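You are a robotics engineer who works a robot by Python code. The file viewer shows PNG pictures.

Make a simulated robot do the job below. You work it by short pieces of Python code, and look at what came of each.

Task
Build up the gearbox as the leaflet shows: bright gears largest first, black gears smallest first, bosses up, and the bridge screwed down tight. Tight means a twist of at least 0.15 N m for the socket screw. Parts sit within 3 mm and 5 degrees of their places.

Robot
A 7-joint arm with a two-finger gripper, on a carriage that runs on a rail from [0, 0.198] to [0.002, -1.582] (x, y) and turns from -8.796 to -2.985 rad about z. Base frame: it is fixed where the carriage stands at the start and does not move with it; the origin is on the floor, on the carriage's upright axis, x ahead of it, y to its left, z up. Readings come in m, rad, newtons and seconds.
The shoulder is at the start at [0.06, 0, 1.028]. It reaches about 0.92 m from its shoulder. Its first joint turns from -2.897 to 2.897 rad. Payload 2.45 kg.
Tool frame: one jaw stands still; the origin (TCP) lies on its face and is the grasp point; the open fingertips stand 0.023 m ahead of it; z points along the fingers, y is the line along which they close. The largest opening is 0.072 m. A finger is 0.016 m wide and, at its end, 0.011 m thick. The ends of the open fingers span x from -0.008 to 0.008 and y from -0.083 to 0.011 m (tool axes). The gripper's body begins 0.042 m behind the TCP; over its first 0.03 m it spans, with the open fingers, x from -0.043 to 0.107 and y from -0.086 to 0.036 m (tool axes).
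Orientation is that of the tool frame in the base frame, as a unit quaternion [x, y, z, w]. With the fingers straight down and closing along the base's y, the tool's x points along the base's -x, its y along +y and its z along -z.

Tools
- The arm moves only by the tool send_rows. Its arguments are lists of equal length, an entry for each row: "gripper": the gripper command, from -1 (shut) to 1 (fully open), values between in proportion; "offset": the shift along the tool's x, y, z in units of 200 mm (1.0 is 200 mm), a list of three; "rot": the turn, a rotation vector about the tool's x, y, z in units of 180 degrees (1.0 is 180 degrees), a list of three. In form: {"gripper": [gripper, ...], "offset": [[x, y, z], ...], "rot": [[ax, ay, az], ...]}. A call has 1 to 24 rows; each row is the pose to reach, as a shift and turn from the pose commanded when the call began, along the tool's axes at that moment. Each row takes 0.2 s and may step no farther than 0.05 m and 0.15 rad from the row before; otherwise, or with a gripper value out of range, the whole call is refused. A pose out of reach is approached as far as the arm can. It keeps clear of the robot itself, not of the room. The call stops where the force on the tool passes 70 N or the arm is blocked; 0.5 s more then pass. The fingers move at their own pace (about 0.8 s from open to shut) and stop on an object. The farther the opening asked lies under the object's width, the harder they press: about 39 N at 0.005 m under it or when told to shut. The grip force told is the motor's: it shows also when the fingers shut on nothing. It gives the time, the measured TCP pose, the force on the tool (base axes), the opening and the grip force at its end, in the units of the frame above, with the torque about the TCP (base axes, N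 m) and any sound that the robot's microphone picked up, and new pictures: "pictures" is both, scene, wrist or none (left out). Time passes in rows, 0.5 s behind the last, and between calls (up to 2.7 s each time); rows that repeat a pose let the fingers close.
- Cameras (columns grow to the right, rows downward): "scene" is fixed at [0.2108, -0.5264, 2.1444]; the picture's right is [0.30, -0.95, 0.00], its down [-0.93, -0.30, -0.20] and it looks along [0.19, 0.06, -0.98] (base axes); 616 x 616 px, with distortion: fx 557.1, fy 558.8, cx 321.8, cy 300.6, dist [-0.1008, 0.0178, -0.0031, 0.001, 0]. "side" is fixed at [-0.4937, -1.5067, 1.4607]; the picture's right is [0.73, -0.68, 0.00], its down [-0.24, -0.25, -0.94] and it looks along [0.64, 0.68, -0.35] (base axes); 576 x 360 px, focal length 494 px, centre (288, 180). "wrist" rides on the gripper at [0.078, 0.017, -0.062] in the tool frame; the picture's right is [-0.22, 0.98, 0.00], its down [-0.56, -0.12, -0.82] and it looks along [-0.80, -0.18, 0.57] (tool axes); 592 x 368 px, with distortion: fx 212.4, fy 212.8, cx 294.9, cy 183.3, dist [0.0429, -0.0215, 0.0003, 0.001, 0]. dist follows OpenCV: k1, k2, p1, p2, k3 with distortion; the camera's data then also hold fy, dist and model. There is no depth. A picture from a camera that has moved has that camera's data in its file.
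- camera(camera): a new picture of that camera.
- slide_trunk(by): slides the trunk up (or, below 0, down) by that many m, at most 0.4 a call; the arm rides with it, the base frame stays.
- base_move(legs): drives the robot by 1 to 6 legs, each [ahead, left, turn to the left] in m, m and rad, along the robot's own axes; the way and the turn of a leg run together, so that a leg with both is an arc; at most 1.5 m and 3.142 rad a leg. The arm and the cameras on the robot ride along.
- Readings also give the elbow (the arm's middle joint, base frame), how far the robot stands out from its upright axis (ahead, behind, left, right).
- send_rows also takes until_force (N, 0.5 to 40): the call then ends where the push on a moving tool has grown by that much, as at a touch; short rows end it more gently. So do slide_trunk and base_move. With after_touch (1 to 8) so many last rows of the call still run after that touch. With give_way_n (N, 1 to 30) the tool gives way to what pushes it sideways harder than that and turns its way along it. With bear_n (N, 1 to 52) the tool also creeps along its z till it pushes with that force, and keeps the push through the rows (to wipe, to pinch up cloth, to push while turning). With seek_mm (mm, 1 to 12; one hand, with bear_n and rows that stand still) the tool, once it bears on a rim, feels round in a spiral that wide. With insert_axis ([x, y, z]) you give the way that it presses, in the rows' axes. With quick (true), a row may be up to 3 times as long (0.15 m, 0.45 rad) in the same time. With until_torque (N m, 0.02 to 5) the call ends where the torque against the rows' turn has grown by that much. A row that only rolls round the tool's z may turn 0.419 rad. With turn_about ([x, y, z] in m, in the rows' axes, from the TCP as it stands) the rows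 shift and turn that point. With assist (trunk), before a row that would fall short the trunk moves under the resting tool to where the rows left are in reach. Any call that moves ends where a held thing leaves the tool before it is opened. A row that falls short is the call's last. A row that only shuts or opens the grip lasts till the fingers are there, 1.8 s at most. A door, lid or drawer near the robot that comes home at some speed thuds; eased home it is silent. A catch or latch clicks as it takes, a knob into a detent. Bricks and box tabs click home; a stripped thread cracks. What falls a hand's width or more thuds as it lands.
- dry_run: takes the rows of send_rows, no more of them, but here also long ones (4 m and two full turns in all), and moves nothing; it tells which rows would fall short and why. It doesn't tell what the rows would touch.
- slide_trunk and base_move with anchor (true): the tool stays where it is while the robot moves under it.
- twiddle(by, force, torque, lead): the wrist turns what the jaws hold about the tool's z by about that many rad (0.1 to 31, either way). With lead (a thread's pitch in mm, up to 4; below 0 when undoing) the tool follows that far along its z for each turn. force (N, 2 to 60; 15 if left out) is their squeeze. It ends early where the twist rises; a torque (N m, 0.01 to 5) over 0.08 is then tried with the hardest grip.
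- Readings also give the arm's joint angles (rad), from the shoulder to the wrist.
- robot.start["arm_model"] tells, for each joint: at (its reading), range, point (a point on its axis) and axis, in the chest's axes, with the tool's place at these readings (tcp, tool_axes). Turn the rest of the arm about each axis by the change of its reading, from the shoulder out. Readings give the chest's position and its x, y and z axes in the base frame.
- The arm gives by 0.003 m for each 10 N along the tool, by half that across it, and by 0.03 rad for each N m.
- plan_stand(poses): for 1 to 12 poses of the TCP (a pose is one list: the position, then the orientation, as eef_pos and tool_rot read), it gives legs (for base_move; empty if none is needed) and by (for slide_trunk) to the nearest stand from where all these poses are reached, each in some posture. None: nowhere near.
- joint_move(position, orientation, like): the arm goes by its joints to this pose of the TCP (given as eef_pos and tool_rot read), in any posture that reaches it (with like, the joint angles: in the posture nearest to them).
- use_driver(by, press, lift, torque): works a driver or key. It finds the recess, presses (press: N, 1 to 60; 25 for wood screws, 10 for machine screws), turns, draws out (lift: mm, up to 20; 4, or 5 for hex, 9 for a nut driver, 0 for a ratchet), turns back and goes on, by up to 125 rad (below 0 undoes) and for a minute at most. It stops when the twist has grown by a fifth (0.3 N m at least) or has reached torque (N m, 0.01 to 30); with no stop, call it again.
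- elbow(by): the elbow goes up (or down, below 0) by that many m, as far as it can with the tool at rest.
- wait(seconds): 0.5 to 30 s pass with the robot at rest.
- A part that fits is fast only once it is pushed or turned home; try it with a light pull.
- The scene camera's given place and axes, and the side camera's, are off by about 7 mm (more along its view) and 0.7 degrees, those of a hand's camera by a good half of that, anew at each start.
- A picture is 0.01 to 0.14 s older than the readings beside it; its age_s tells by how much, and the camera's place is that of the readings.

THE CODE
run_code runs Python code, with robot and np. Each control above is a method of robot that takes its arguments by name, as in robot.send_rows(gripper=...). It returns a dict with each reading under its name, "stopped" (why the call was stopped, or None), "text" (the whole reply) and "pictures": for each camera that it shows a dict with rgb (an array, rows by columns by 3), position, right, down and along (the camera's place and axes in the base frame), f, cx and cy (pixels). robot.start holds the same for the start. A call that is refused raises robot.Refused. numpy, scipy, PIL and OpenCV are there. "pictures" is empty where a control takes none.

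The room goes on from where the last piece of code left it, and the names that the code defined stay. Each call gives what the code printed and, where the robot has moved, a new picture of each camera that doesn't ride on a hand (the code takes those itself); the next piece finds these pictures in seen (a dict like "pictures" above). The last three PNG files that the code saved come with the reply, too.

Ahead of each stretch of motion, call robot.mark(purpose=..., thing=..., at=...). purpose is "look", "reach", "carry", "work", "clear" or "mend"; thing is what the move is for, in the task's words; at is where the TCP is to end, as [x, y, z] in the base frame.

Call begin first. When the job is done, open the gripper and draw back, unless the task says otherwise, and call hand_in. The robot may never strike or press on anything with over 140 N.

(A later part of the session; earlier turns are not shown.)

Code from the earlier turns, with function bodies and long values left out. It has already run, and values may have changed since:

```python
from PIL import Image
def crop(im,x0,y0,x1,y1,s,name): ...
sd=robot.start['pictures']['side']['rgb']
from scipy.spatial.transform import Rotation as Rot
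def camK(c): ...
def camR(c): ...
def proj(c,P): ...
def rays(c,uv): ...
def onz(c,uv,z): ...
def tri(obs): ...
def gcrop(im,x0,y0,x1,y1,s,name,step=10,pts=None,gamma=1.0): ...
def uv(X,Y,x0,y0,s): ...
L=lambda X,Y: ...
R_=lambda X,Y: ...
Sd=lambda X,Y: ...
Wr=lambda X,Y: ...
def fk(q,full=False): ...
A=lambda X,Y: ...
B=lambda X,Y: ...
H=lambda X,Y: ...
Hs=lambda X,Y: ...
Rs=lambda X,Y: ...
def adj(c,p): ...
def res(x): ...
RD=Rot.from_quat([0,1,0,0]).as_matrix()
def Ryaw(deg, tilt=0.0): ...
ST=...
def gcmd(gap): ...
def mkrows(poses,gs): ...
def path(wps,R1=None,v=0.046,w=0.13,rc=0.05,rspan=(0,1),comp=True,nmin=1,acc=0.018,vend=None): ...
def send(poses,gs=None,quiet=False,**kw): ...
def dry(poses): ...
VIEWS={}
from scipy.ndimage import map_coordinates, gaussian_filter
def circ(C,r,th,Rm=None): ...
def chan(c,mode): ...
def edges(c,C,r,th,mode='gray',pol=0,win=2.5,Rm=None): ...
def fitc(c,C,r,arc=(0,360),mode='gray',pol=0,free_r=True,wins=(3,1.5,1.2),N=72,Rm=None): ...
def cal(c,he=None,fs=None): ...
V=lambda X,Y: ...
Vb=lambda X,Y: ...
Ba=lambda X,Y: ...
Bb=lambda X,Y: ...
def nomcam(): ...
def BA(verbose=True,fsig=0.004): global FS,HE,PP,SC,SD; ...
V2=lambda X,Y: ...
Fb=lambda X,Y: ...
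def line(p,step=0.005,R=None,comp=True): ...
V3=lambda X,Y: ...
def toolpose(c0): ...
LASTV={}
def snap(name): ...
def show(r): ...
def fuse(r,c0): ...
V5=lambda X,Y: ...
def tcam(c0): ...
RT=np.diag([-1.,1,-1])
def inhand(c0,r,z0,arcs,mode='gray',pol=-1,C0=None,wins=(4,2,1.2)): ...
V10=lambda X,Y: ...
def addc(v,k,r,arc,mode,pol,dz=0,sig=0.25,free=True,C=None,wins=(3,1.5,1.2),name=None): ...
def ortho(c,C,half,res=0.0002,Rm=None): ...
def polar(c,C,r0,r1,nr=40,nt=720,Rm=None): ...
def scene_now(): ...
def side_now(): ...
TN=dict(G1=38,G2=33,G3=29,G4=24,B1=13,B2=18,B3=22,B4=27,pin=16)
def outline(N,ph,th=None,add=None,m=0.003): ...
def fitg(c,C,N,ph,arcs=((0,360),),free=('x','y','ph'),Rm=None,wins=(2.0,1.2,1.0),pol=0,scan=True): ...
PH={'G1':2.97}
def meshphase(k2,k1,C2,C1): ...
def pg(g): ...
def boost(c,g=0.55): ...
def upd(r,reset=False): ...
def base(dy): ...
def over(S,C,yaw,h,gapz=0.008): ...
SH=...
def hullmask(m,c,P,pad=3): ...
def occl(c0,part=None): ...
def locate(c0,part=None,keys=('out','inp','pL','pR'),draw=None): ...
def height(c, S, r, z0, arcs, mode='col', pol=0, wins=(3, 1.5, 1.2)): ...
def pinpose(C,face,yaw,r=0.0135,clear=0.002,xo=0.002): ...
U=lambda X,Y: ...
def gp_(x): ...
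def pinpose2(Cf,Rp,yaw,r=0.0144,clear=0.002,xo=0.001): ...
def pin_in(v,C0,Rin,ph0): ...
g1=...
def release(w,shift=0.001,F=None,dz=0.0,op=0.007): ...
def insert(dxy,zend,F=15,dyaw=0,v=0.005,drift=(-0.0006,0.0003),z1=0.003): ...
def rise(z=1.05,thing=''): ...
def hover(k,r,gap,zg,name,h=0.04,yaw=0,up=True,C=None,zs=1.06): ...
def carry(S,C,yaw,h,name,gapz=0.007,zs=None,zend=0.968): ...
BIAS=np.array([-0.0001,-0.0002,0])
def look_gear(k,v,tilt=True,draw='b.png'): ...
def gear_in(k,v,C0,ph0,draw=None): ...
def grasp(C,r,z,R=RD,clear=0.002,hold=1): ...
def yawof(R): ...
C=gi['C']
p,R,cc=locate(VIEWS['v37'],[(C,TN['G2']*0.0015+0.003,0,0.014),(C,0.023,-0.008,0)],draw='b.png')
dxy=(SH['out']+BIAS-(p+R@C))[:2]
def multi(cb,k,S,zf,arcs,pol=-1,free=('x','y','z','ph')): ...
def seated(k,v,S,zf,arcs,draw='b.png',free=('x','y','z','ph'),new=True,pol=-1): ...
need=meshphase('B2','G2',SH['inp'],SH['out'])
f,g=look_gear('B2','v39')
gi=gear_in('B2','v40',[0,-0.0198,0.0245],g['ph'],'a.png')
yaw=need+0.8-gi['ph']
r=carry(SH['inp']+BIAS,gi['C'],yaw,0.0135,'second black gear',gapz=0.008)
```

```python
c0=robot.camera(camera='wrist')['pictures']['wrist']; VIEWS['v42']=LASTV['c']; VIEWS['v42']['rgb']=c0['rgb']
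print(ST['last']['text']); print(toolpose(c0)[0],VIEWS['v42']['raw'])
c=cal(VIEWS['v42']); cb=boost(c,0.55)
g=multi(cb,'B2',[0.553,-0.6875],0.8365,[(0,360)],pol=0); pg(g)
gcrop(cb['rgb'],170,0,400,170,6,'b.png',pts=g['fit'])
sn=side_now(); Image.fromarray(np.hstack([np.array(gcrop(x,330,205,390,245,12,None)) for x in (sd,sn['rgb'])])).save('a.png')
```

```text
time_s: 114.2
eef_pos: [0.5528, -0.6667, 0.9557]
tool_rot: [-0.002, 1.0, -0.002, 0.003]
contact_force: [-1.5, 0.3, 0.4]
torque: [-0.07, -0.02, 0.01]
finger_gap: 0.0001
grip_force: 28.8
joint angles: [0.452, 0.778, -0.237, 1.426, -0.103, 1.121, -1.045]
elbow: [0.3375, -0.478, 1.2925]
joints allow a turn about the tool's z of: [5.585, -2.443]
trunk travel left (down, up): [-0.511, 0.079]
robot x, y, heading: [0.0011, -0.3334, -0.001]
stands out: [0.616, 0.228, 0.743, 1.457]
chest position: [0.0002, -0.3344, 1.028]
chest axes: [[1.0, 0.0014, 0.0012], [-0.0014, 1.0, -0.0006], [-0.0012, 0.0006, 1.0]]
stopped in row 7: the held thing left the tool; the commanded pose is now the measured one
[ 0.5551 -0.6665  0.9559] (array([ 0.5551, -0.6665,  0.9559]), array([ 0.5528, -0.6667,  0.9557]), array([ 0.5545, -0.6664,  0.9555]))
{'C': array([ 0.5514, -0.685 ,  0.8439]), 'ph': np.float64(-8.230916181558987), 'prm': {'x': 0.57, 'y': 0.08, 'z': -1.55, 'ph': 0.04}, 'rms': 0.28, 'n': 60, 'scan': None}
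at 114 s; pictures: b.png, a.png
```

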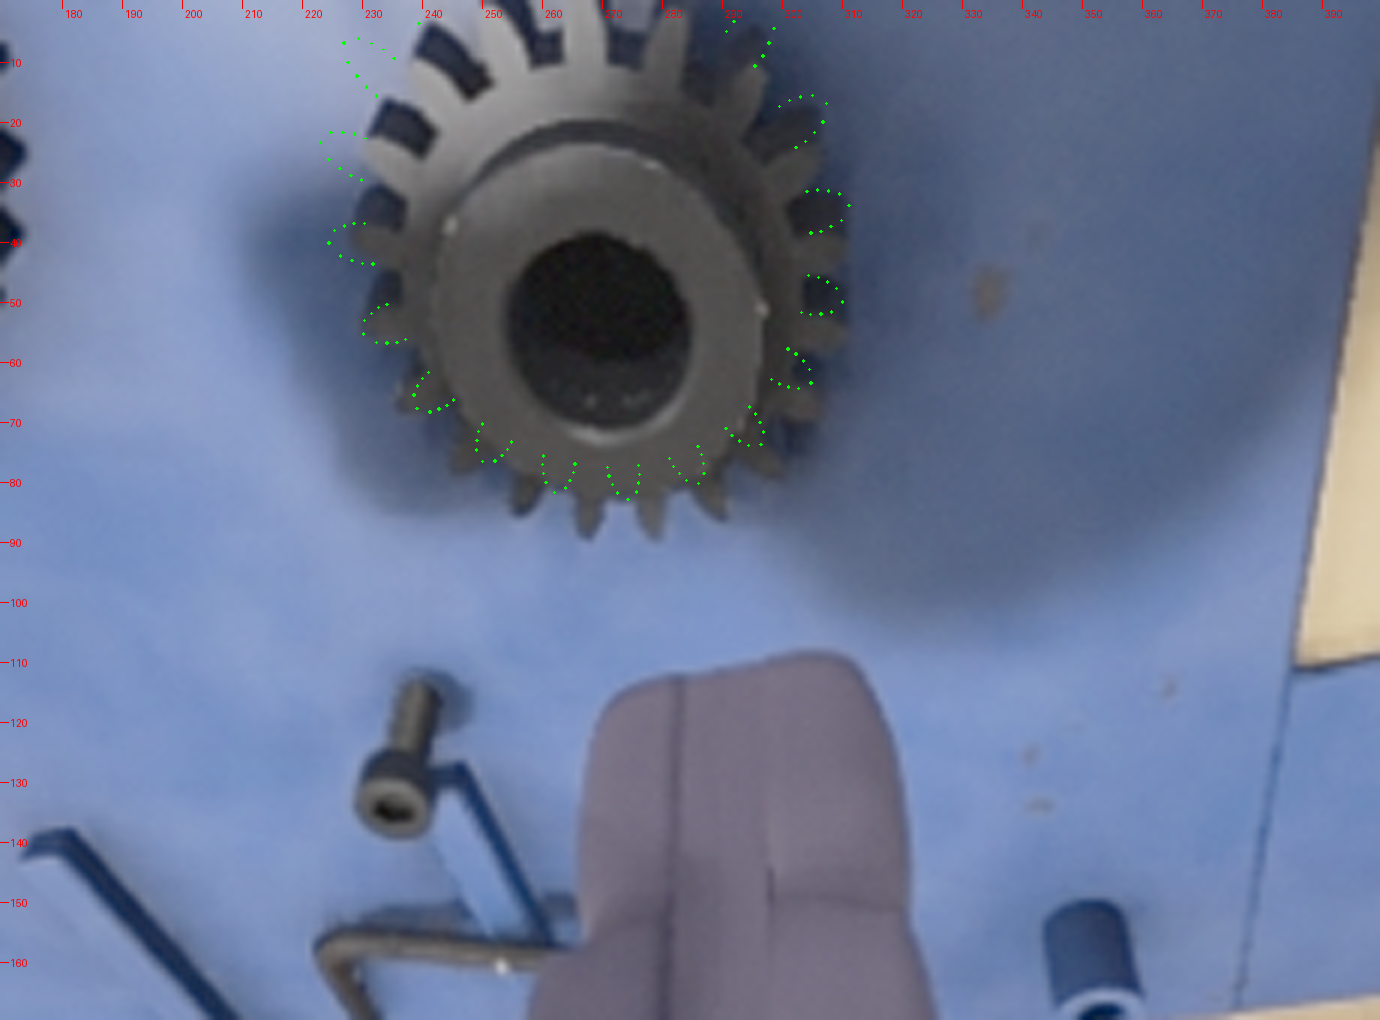

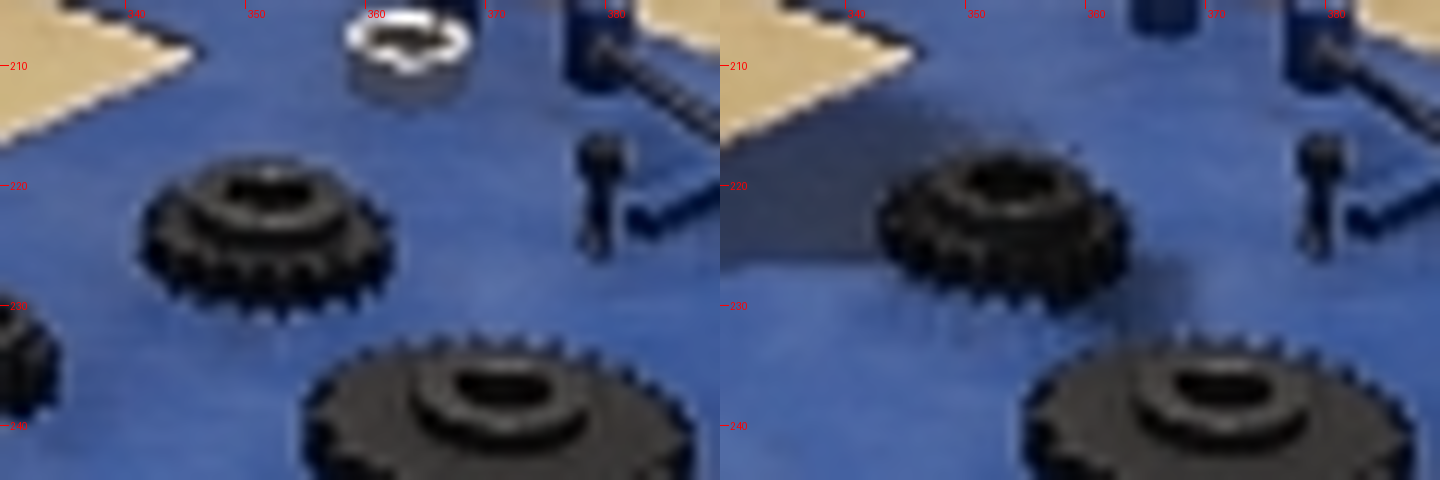

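```python
for v,z in (('v3',0.025),('v4',0.024),('v5',0.028)):
    t=boost(tcam(VIEWS[v]),0.8); g_=multi(t,'G1',[0,0,0],0,[(60,150),(190,280)]) if False else fitg(t,[0.0004,-0.0233 if v!='v3' else -0.025,z],38,0,[(60,150),(190,280)],Rm=RT,free=('x','y','z','ph'),wins=(3,2,1.2,1),pol=-1); print(v); pg(g_)
r=robot.wait(seconds=0.5); upd(r,'all'); show(r)
c=snap('v42'); cb=boost(c,0.55)
Cb=onz(c,[uv(598,322,170,0,6)],0.844)[0]; print(Cb)
f=fitc(cb,Cb,0.0198,[(0,360)],'col',0,wins=(4,2,1.2)); print(f['C'],f['r'],f['rms'])
g=fitg(cb,f['C']-[0,0,0.0075],19,0,[(0,360)],free=('x','y','z','ph','rx','ry'),pol=0,wins=(2,1.5,1)); pg(g)
gcrop(cb['rgb'],170,0,400,170,6,'b.png',pts=list(g['fit'])+list(f['fit']))
```

```text
v3
{'C': array([ 0.0007, -0.0251,  0.0244]), 'ph': np.float64(-2.1041852422829685), 'prm': {'x': -0.34, 'y': -0.09, 'z': 0.57, 'ph': -2.09}, 'rms': 0.12, 'n': 144, 'scan': (np.float64(8.32), np.float64(-3.34))}
v4
{'C': array([ 0.0004, -0.0233,  0.0244]), 'ph': np.float64(-2.123619439523695), 'prm': {'x': -0.0, 'y': -0.01, 'z': -0.38, 'ph': -2.11}, 'rms': 0.12, 'n': 147, 'scan': (np.float64(8.21), np.float64(-2.82))}
v5
{'C': array([ 0.0005, -0.0232,  0.0278]), 'ph': np.float64(3.7189939327621175), 'prm': {'x': -0.06, 'y': 0.05, 'z': 0.17, 'ph': 3.7}, 'rms': 0.13, 'n': 151, 'scan': (np.float64(7.5), np.float64(-3.54))}
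t 114.8 p [ 0.5557 -0.6678  0.9545] err [0. 0. 0.] rv [-0.23 -0.06  0.09] F [0.16, -0.13, -0.3] T [-0.02, 0.0, 0.0] gap 0.0001 gf 28.3 q [0.454, 0.78, -0.237, 1.426, -0.103, 1.121, -1.044]
[ 0.5597 -0.6875  0.844 ]
[ 0.5621 -0.6877  0.844 ] 0.019845449336132755 0.18859087947750128
{'C': array([ 0.5619, -0.6876,  0.8369]), 'ph': np.float64(-3.540838072043501), 'prm': {'x': -0.16, 'y': 0.1, 'z': 0.42, 'ph': -1.76, 'rx': -0.12, 'ry': 0.38}, 'rms': 0.15, 'n': 159, 'scan': (np.float64(5.88), np.float64(4.55))}
at 115 s; pictures: scene, side, b.png
```

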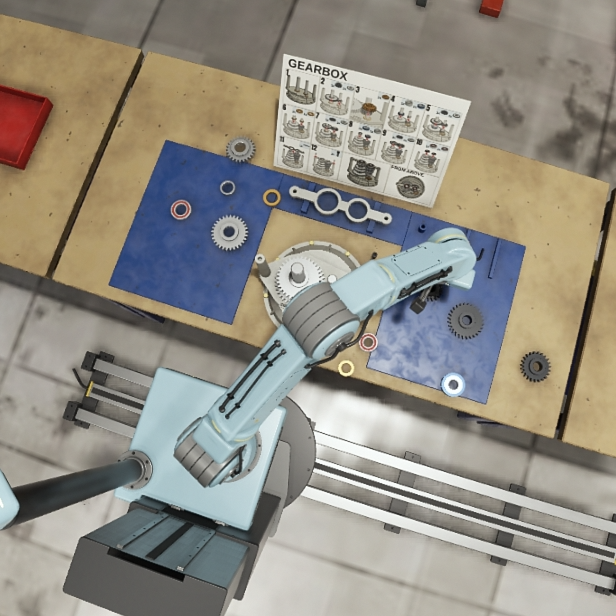

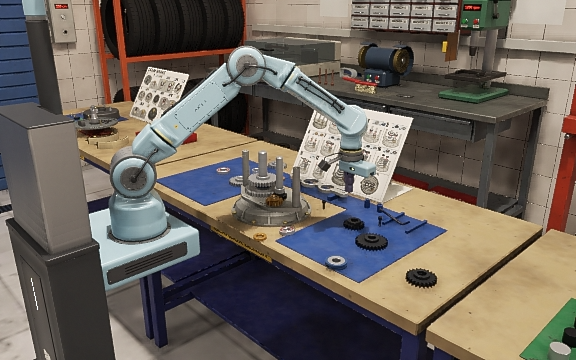

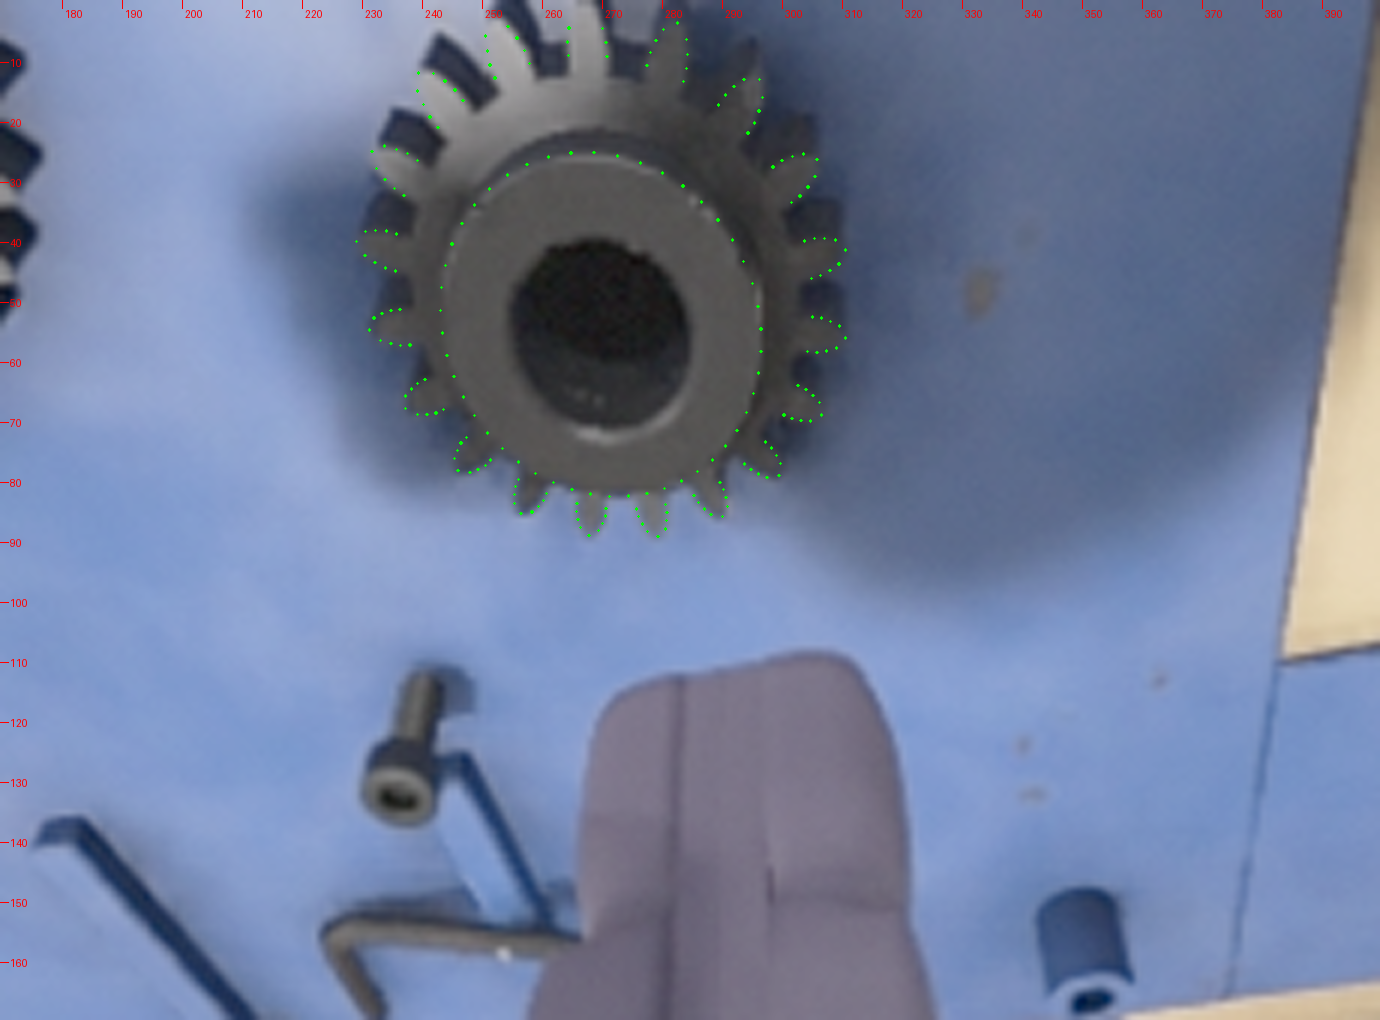

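```python
ST['ep']=np.zeros(3)
_upd=upd
def upd(r,reset=False):
    _upd(r,reset)
    if reset: ST['cp']=ST['p']-ST['ep']
    else: ST['ep']=0.65*ST['ep']+0.35*(ST['p']-ST['cp'])
_path=path
def path(wps,R1=None,**kw):
    eR=ST['R']@ST['cR'].T
    return _path([np.array(w,float)-ST['ep'] for w in wps],None if R1 is None else eR.T@R1,comp=False,**kw)
def gap_px(c0):
    # opening from the moving pad's far edge in the picture
    t=tcam(c0); im=boost(t,0.6)['rgb'].astype(float); zz=np.linspace(0.006,-0.018,25); gs=c0['gap']+np.arange(-0.002,0.002,0.00005); sc_=[]
    for gq in gs:
        u=proj(t,np.c_[np.full(25,-0.0073),np.full(25,-gq),zz])
        d=[map_coordinates(im[...,k],[u[:,1],u[:,0]+0.5],order=1)-map_coordinates(im[...,k],[u[:,1],u[:,0]-0.5],order=1) for k in range(3)]
        sc_.append(np.linalg.norm(d,axis=0).mean())
    return gs[np.argmax(sc_)]
for v in ('v1','v2','v9','v12','v4','v5','v13','v14','v19','v20','v23','v26','v32','v36','v40'): print(v,VIEWS[v]['gap'],round(gap_px(VIEWS[v]),5))
robot.mark(purpose='mend',thing='second black gear',at=[0.562,-0.668,0.861])
ST['g']=gcmd(0.052)
Cg=g['C'].copy(); Cg[2]=0.8368
p=np.array([Cg[0],Cg[1]+0.023,Cg[2]+0.024]); R=RD
ps=path([p+[0,0,0.03],p],R,rc=0.015,acc=0.007,vend=0.004,v=0.018)
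p2=(ps[-1][0]-R[:,1]*0.003,ps[-1][1]); print(len(ps))
r=send(ps+[p2]*3,[gcmd(0.052)]*len(ps)+[gcmd(0.045),-1,-1])
snap('v43'); gi=gear_in('B2','v43',[0,-0.0198,0.0245],g['ph'],'a.png'); print(gap_px(VIEWS['v43']))
```

```text
v1 0.072 0.0722
v2 0.0582 0.05855
v9 0.0535 0.0538
v12 0.0445 0.0449
v4 0.0458 0.0463
v5 0.0451 0.046
v13 0.0324 0.03325
v14 0.0324 0.03315
v19 0.029 0.0296
v20 0.0282 0.0295
v23 0.0553 0.0558
v26 0.0511 0.05165
v32 0.0299 0.0311
v36 0.0444 0.0449
v40 0.0392 0.0401
9
t 117.6 p [ 0.5625 -0.6665  0.861 ] err [0.6 1.1 0.2] rv [-0.04 -0.05  0.04] F [0.2, 0.01, 0.01] T [0.01, 0.01, 0.03] gap 0.0395 gf 38.3 q [0.468, 0.925, -0.199, 1.443, -0.019, 0.925, -0.991]
{'C': array([ 0.0018, -0.0198,  0.0243]), 'ph': np.float64(-2.9531243031217578), 'prm': {'x': -1.82, 'y': -0.03, 'z': 0.23, 'ph': 0.29}, 'rms': 0.21, 'n': 69, 'scan': None}
  boss far arc [ 0.0019 -0.02    0.0243] 0.15
0.03985
at 118 s; pictures: scene, side, a.png
```

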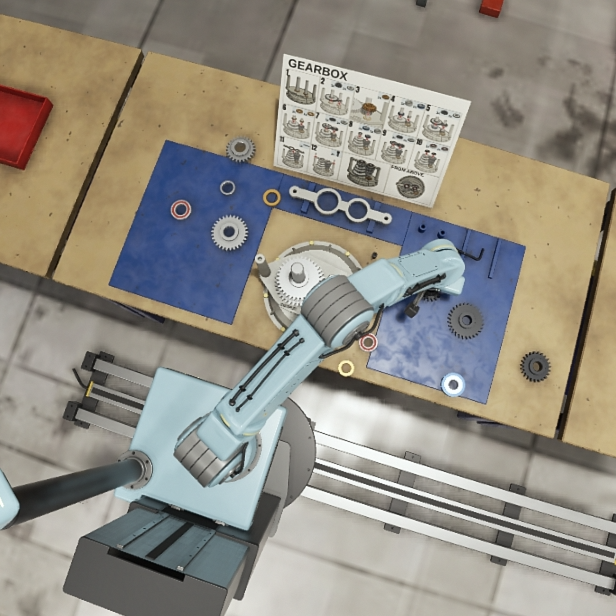

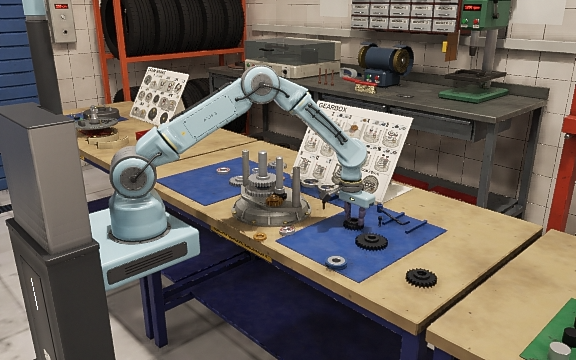

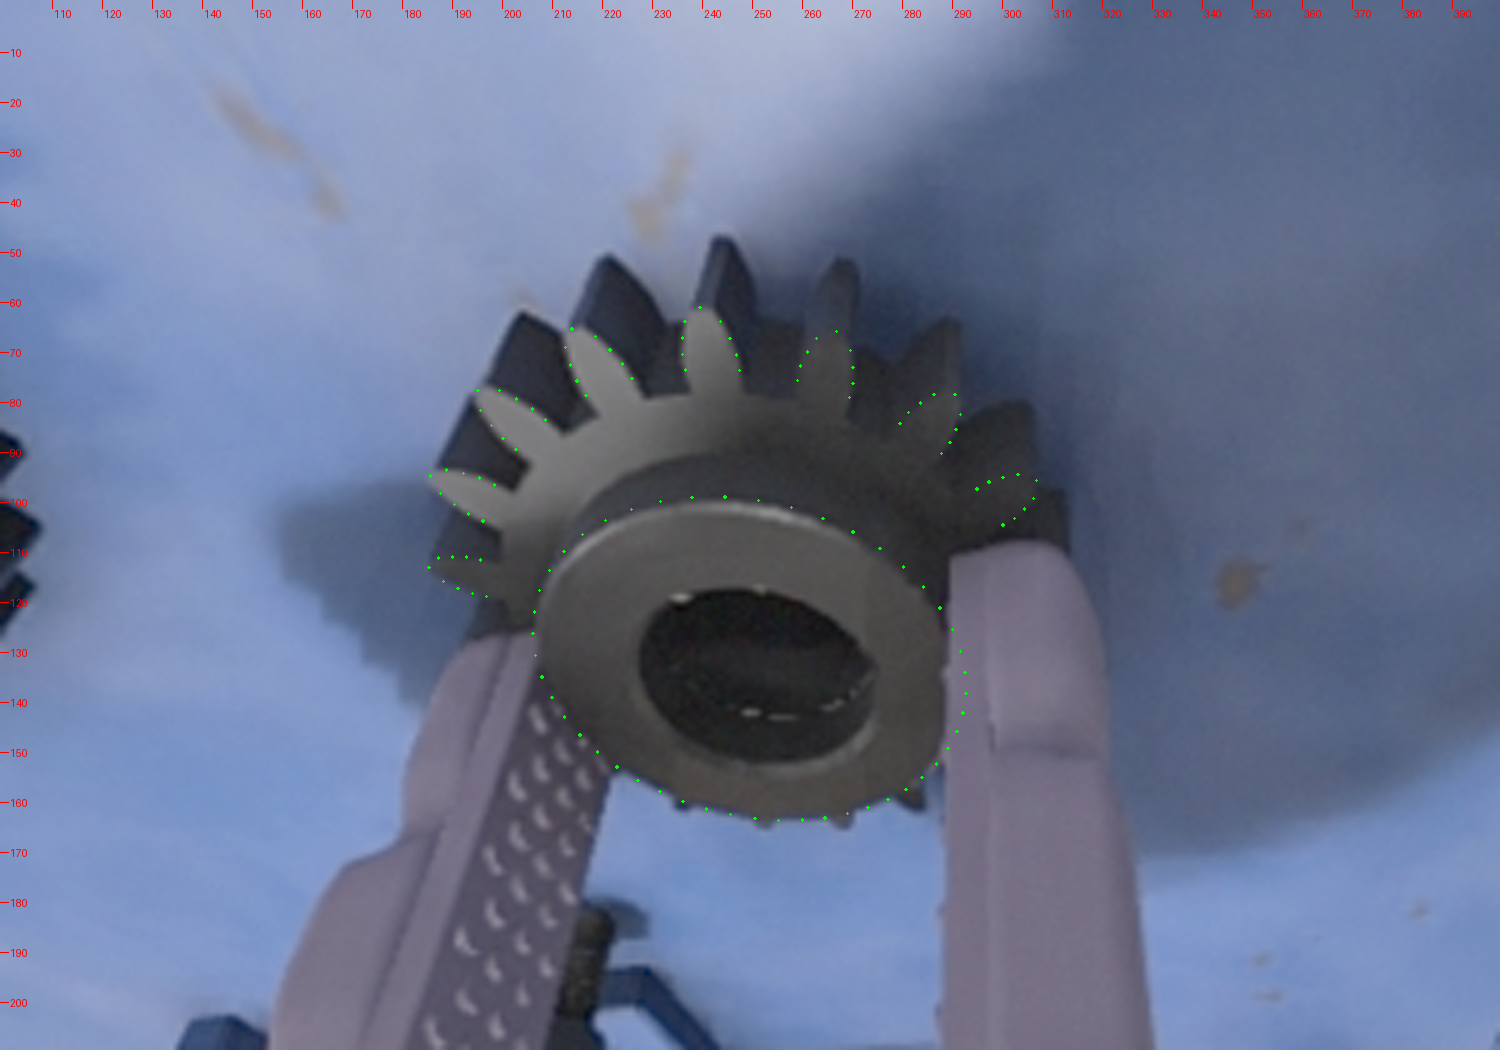

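```python
def reseat(C,r,dyaw,dx=0.0):
    # C: part's axis in the tool; open a little, turn about it, shut again
    R0=ST['cR']; piv=ST['cp']+R0@np.array([C[0],C[1],0]); R1=Rot.from_euler('z',dyaw,degrees=True).as_matrix()@R0
    Rh=Rot.from_euler('z',dyaw/2,degrees=True).as_matrix()@R0
    a=(ST['cp']+R0[:,1]*0.0015,R0); h=(piv+Rh@np.array([0,r+0.002,0]),Rh); b=(piv+R1@np.array([0,r+0.002,0]),R1); e=(piv+R1@np.array([0,r-0.0002,0]),R1)
    go=gcmd(2*r+0.005)
    return send([a,h,b,e,e,e],[go,go,go,go,-1,-1])
r=reseat(gi['C'],0.020,8)
snap('v44'); gi=gear_in('B2','v44',[0,-0.0198,0.0245],gi['ph']-8,'a.png'); print(gap_px(VIEWS['v44']))
```

```text
t 119.6 p [ 0.5579 -0.6674  0.8607] err [ 0.6  0.5 -0.2] rv [-0.11 -0.09  8.02] F [0.1, -0.11, 0.23] T [0.06, 0.01, -0.04] gap 0.0395 gf 37.5 q [0.494, 0.916, -0.162, 1.457, -0.058, 0.909, -1.1]
{'C': array([ 0.0004, -0.02  ,  0.0243]), 'ph': np.float64(7.937397361586655), 'prm': {'x': -0.39, 'y': -0.25, 'z': 0.2, 'ph': -0.03}, 'rms': 0.16, 'n': 66, 'scan': None}
  boss far arc [ 0.0003 -0.0201  0.0243] 0.16
0.040049999999999995
at 120 s; pictures: scene, side, a.png
```

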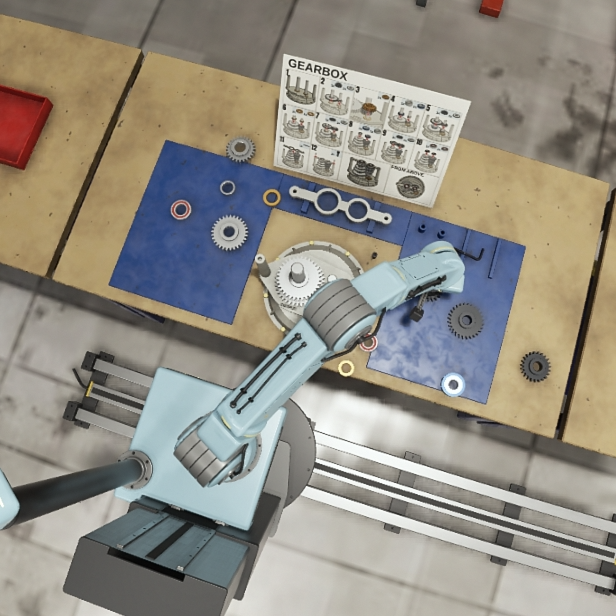

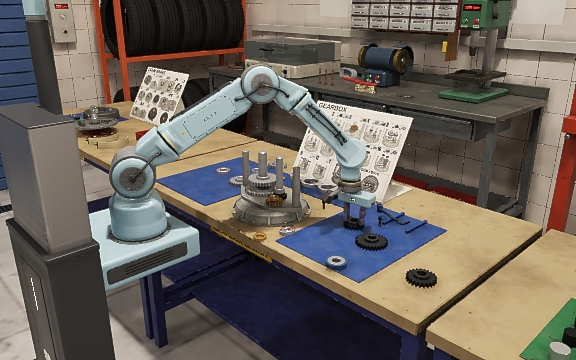

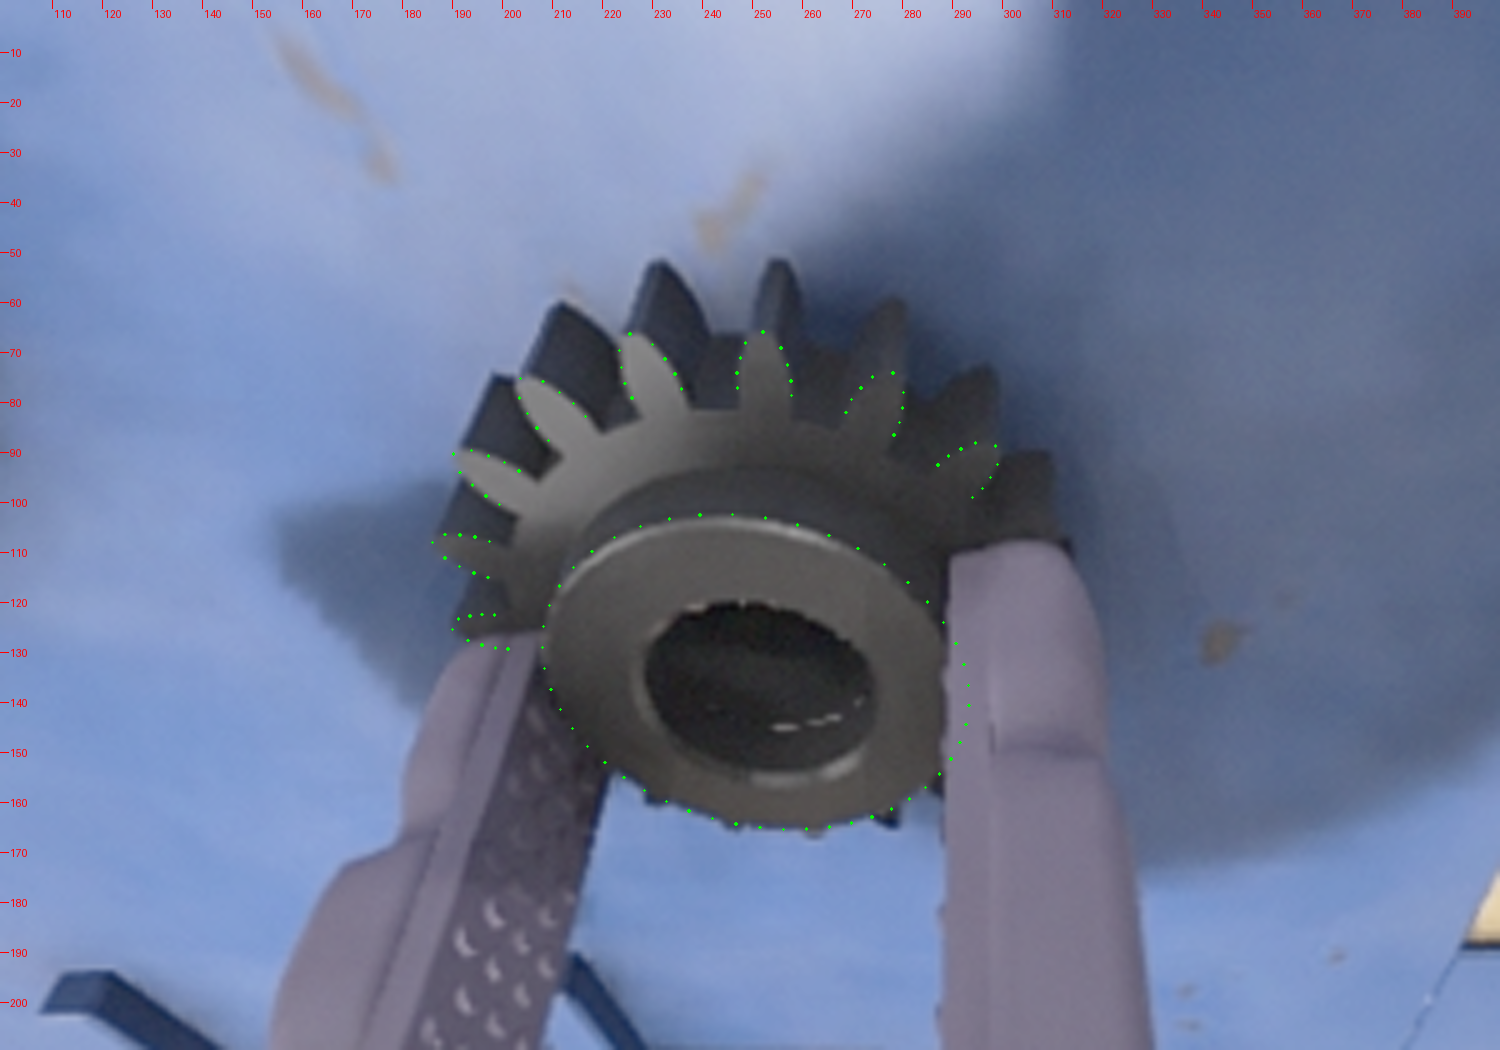

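```python
robot.mark(purpose='carry',thing='second black gear',at=[0.474,-0.442,0.968])
p=ST['cp']; R=ST['cR']
r=send([(p+[0,0,d],R) for d in (0.0007,0.0017,0.0027,0.0033,0.0035)])
snap('v45'); g2=gear_in('B2','v45',gi['C'],gi['ph'],'a.png'); print(gap_px(VIEWS['v45']))
```

```text
t 120.7 p [ 0.5587 -0.6677  0.8618] err [ 1.3  0.2 -2.5] rv [-0.05 -0.07  7.99] F [0.3, 0.7, -2.1] T [0.07, 0.0, -0.04] gap 0.0395 gf 38.2 q [0.496, 0.916, -0.161, 1.454, -0.059, 0.916, -1.103]
{'C': array([ 0.0003, -0.0201,  0.0245]), 'ph': np.float64(7.9670472104531385), 'prm': {'x': 0.12, 'y': -0.05, 'z': -0.22, 'ph': 0.01}, 'rms': 0.14, 'n': 66, 'scan': None}
  boss far arc [ 0.     -0.0202  0.0245] 0.17
0.040049999999999995
at 121 s; pictures: scene, side, a.png
```

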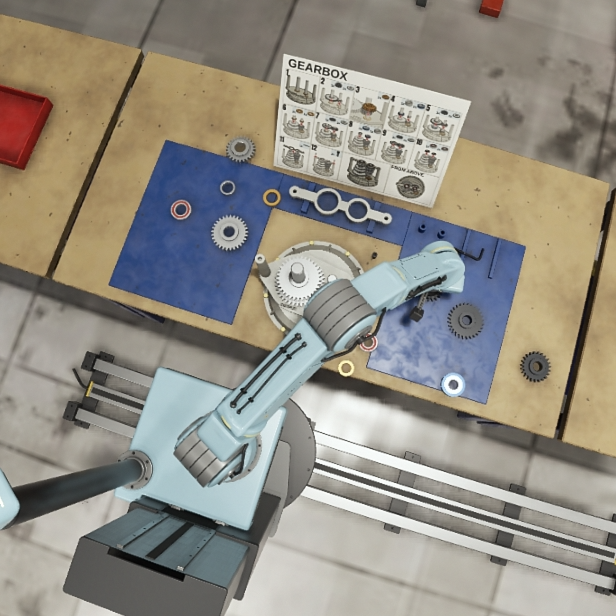

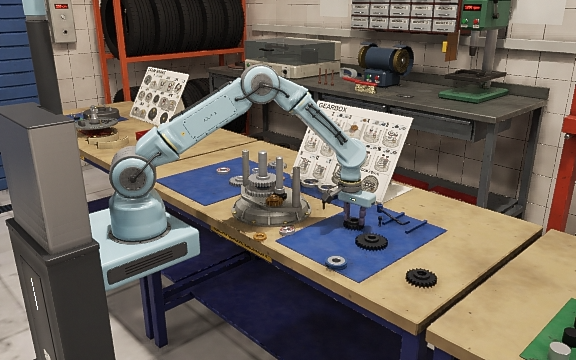

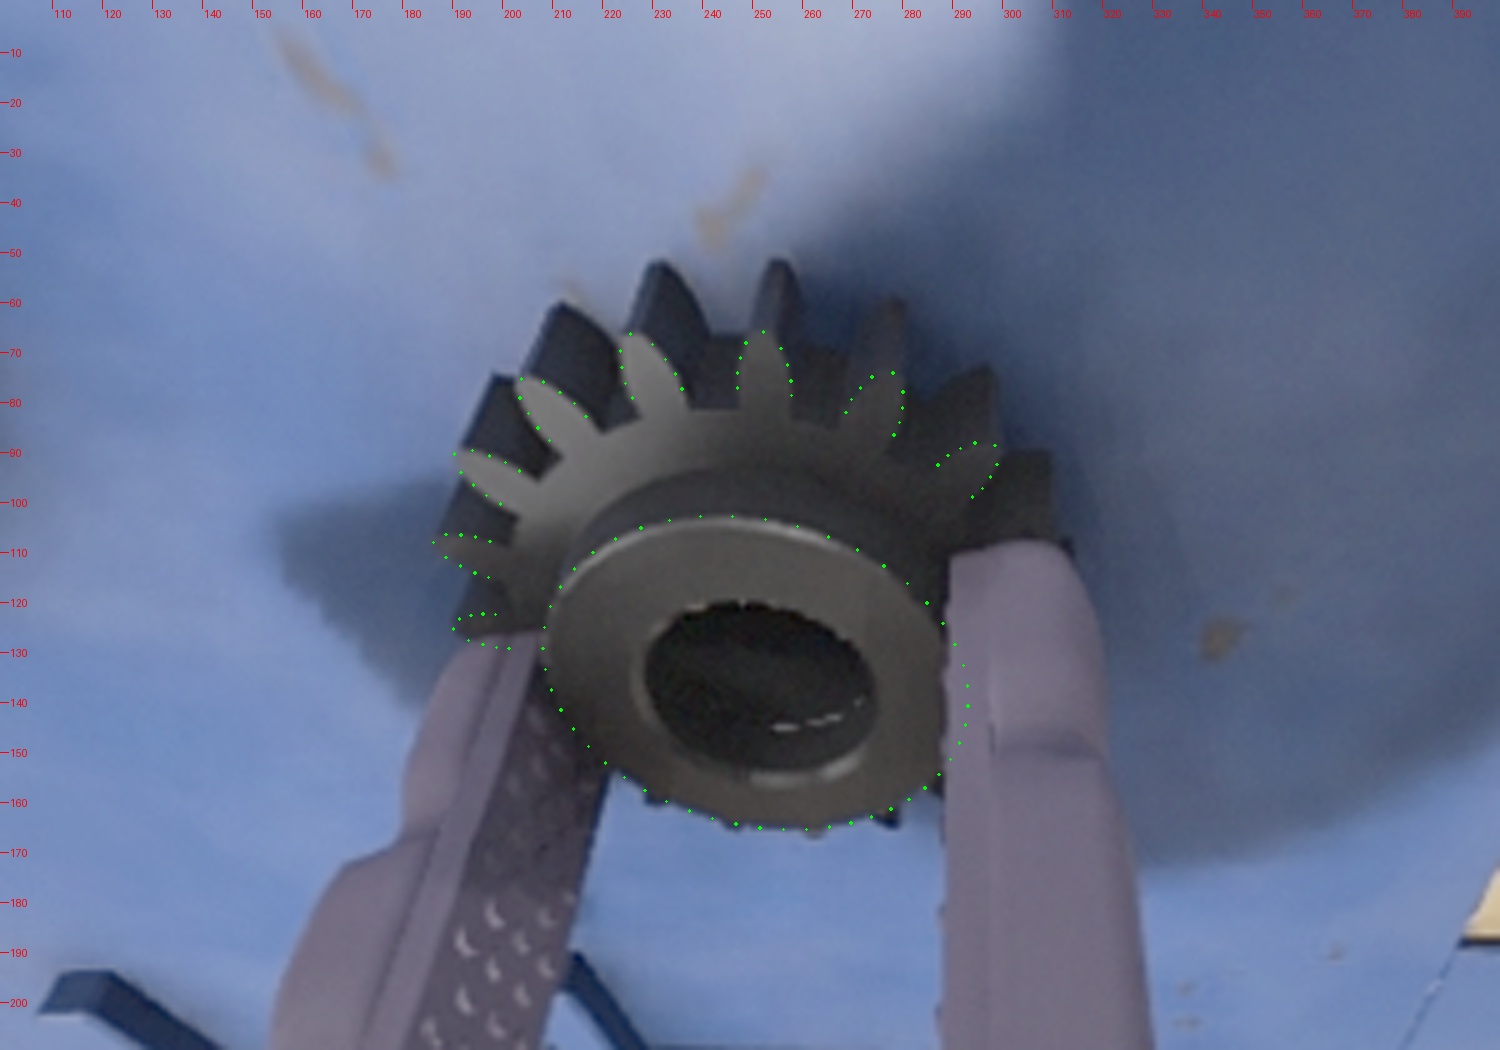

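```python
def carry(S,C,yaw,h,name,gapz=0.007,zs=None,zend=0.968,slow=(0.002,0.005,0.009,0.015,0.023),v=0.04):
    t,R=over(S,C,yaw,h,gapz); p=ST['p']; zs=zs or t[2]+0.012
    d=np.r_[(t-p)[:2],0]; L=np.linalg.norm(d); cp0=ST['cp'].copy()
    pre=[(cp0+[0,0,s],ST['cR']) for s in slow]
    ST['cp']=pre[-1][0]
    ps=path([[p[0],p[1],zs],[t[0],t[1],zs],t],R,rc=[min(0.15,max(0.05,L-0.15)),0.02],acc=0.012,vend=0.008,rspan=(0.1,0.85),v=v)
    ST['cp']=cp0
    robot.mark(purpose='carry',thing=name,at=[float(t[0]),float(t[1]),zend]); print(len(pre+ps),'rows')
    return send(pre+ps)
def insert(S,C,p,R,zend,F=15,dyaw=0,v=0.005,drift=(-0.0003,0.0)):
    # p,R: hand as located against the housing
    ST['ep']=0.4*ST['ep']+0.6*(p-ST['cp'])
    Rn=Rot.from_euler('z',dyaw,degrees=True).as_matrix(); xy=(S+BIAS-Rn@R@C)[:2]; print('correction',(xy-p[:2])*1000)
    xe=xy+np.array(drift)*(p[2]-zend)/0.08
    ps=path([[*xy,p[2]-0.003],[*xe,zend]],Rn@ST['R'],v=v,acc=0.002,rc=0.002,vend=0.003,rspan=(0,0.08))
    return send(ps,until_force=F)
gi=g2; yaw=need+0.8-gi['ph']; print('yaw',yaw)
r=carry(SH['inp']+BIAS,gi['C'],yaw,0.0135,'second black gear',gapz=0.008)
assert not r['stopped']
snap('v46'); g2=gear_in('B2','v46',gi['C'],gi['ph'],'a.png'); C=gi['C']
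p,R,cc=locate(VIEWS['v46'],[(C,TN['B2']*0.0015+0.003,0,0.014),(C,0.021,-0.008,0)],draw='b.png')
print('part off',(SH['inp']+BIAS-(p+R@C))*1000,'yaw',yawof(R))
g1=multi(boost(cc,0.8),'G2',SH['out'],0.9194,[(260,400)],pol=0,free=('x','y','ph')); pg(g1)
```

```text
yaw -6.454941947295272
19 rows
t 125.0 p [ 0.4725 -0.4419  1.0517] err [-0.7  0.6 -1.6] rv [ 0.03 -0.15 -6.31] F [1.0, 0.5, -2.8] T [0.02, 0.0, -0.03] gap 0.0395 gf 38.8 q [0.038, 0.288, -0.265, 1.97, -0.18, 1.04, -0.525]
{'C': array([ 0.0002, -0.0202,  0.0246]), 'ph': np.float64(7.842017701619923), 'prm': {'x': 0.04, 'y': -0.12, 'z': -0.07, 'ph': -0.06}, 'rms': 0.24, 'n': 63, 'scan': None}
  boss far arc [ 0.0001 -0.0204  0.0246] 0.14
locate: shift mm [-0.09 -0.77  0.36] rot [-0.02 -0.11  0.07] [('out', 66), ('out', 35), ('pL', 14), ('pR', 81)] med px 0.16
part off [  1.2968   0.5553 -21.0798] yaw -6.233653526402351
{'C': array([ 0.4721, -0.3842,  0.9174]), 'ph': np.float64(-0.40016591080337083), 'prm': {'x': 0.01, 'y': 0.01, 'ph': -0.01}, 'rms': 0.14, 'n': 87, 'scan': None}
at 125 s; pictures: scene, side, a.png, b.png
```

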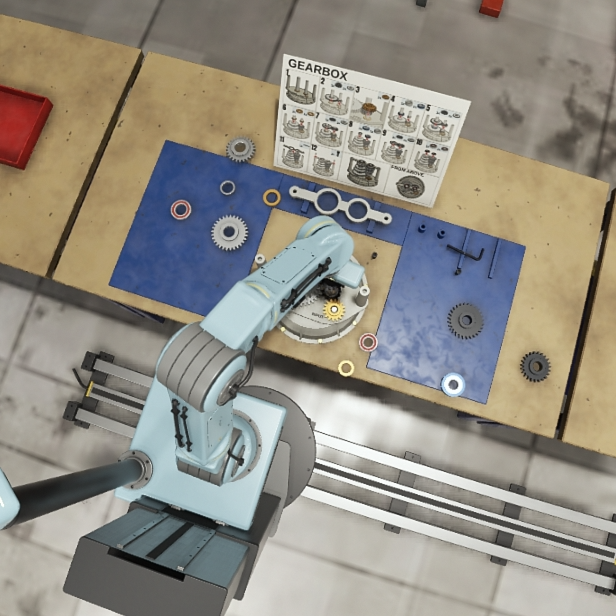

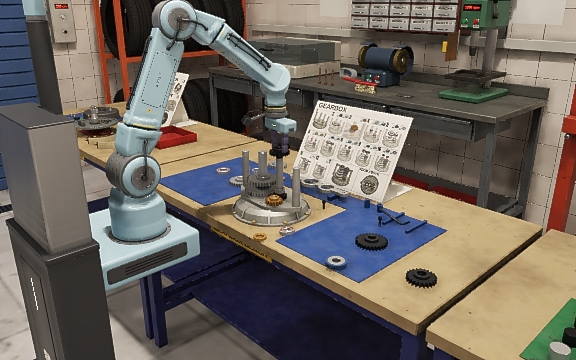

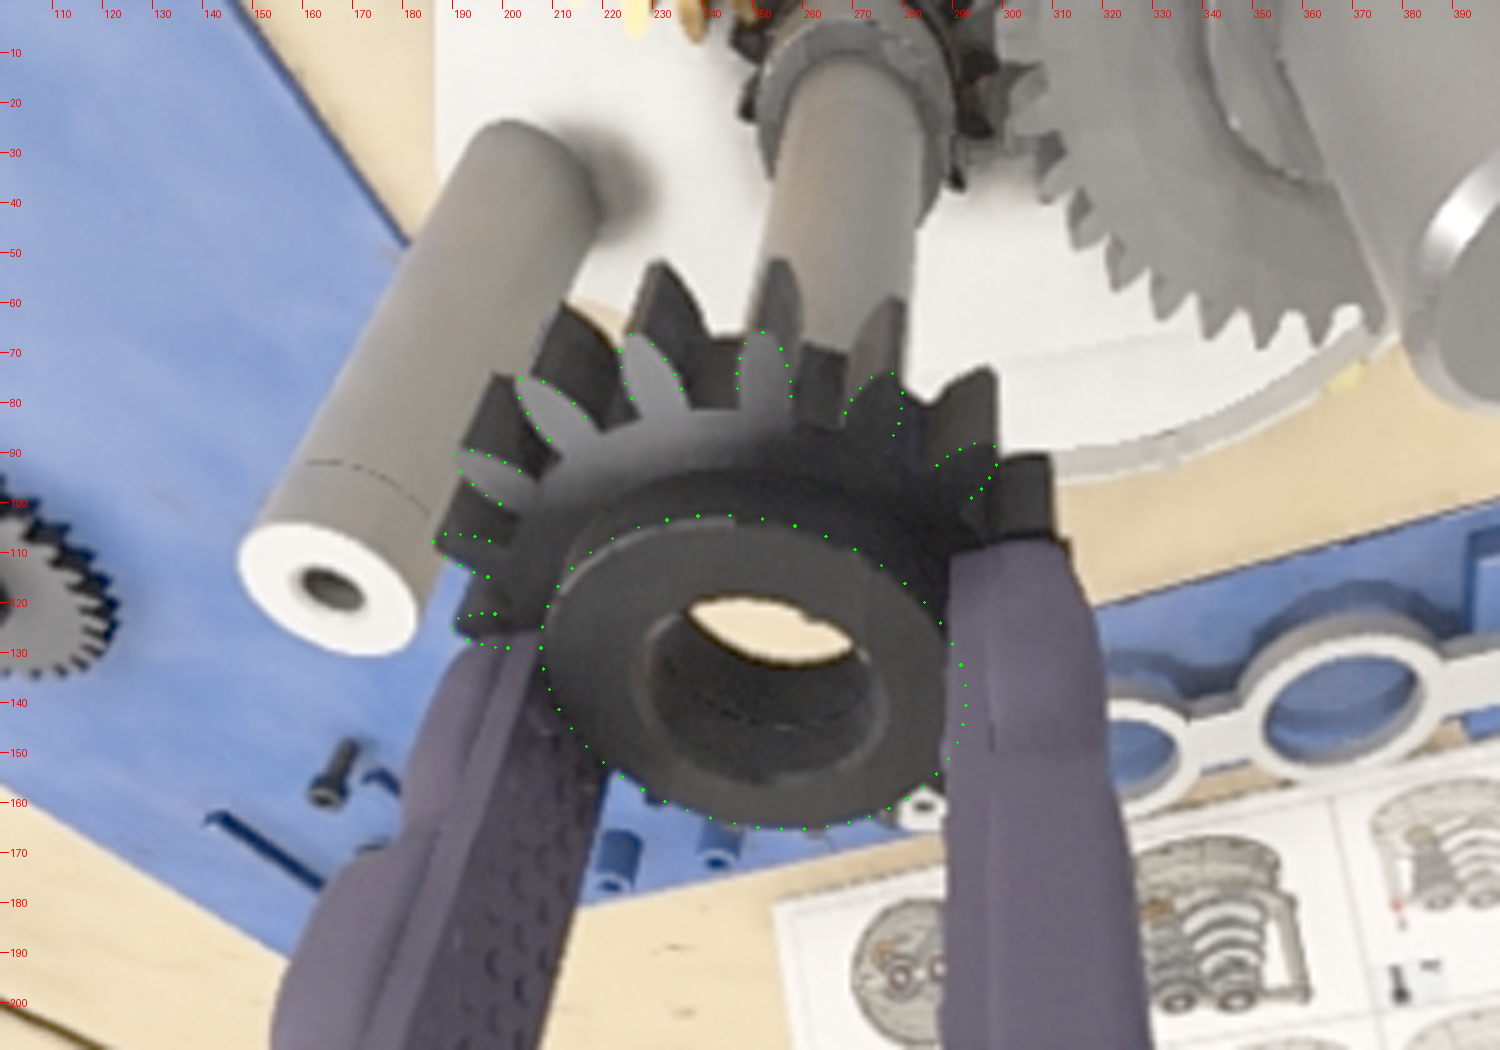

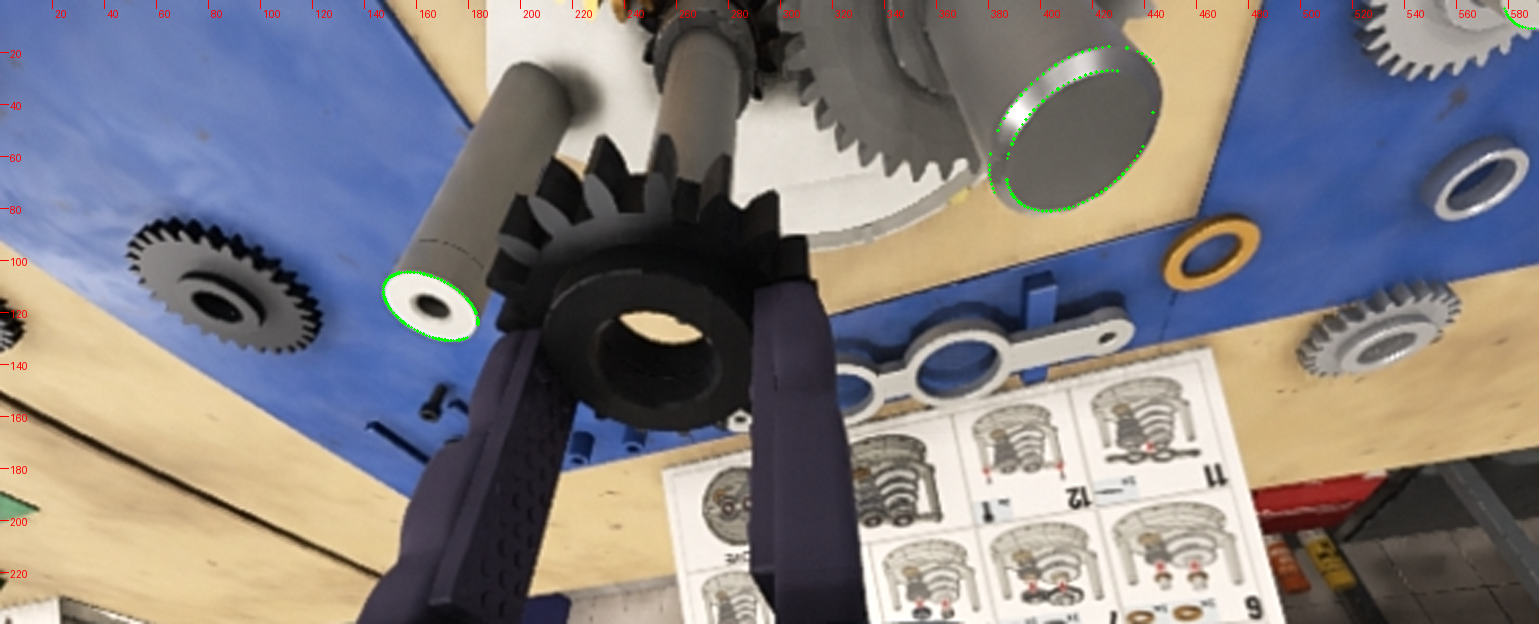

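```python
r=insert(SH['inp'],C,p,R,0.9670,dyaw=-0.2)
assert not r['stopped']
r=release(0.040,shift=0.0008,op=0.007)
g=seated('B2','v47',SH['inp'],0.9194,[(100,290)],pol=0)
```

```text
correction [1.3665 0.547 ]
t 129.1 p [ 0.4736 -0.4411  0.9671] err [-0.3  1.1 -1.2] rv [ 0.12 -0.15 -6.61] F [-3.7, 2.6, -1.4] T [0.06, 0.1, -0.09] gap 0.0395 gf 37.9 q [0.07, 0.428, -0.23, 2.072, -0.035, 0.764, -0.489]
t 130.1 p [ 0.4735 -0.4403  0.9679] err [ 0.2  0.6 -0.3] rv [ 0.13 -0.21 -6.62] F [-0.2, -0.6, -0.2] T [-0.01, 0.02, 0.0] gap 0.0471 gf 0.3 q [0.068, 0.424, -0.23, 2.075, -0.037, 0.761, -0.487]
{'C': array([ 0.471 , -0.461 ,  0.9191]), 'ph': np.float64(1.4241753036282834), 'prm': {'x': 0.0, 'y': -0.01, 'z': 0.04, 'ph': -0.04}, 'rms': 0.23, 'n': 83, 'scan': None}
at 130 s; pictures: scene, side, b.png
```

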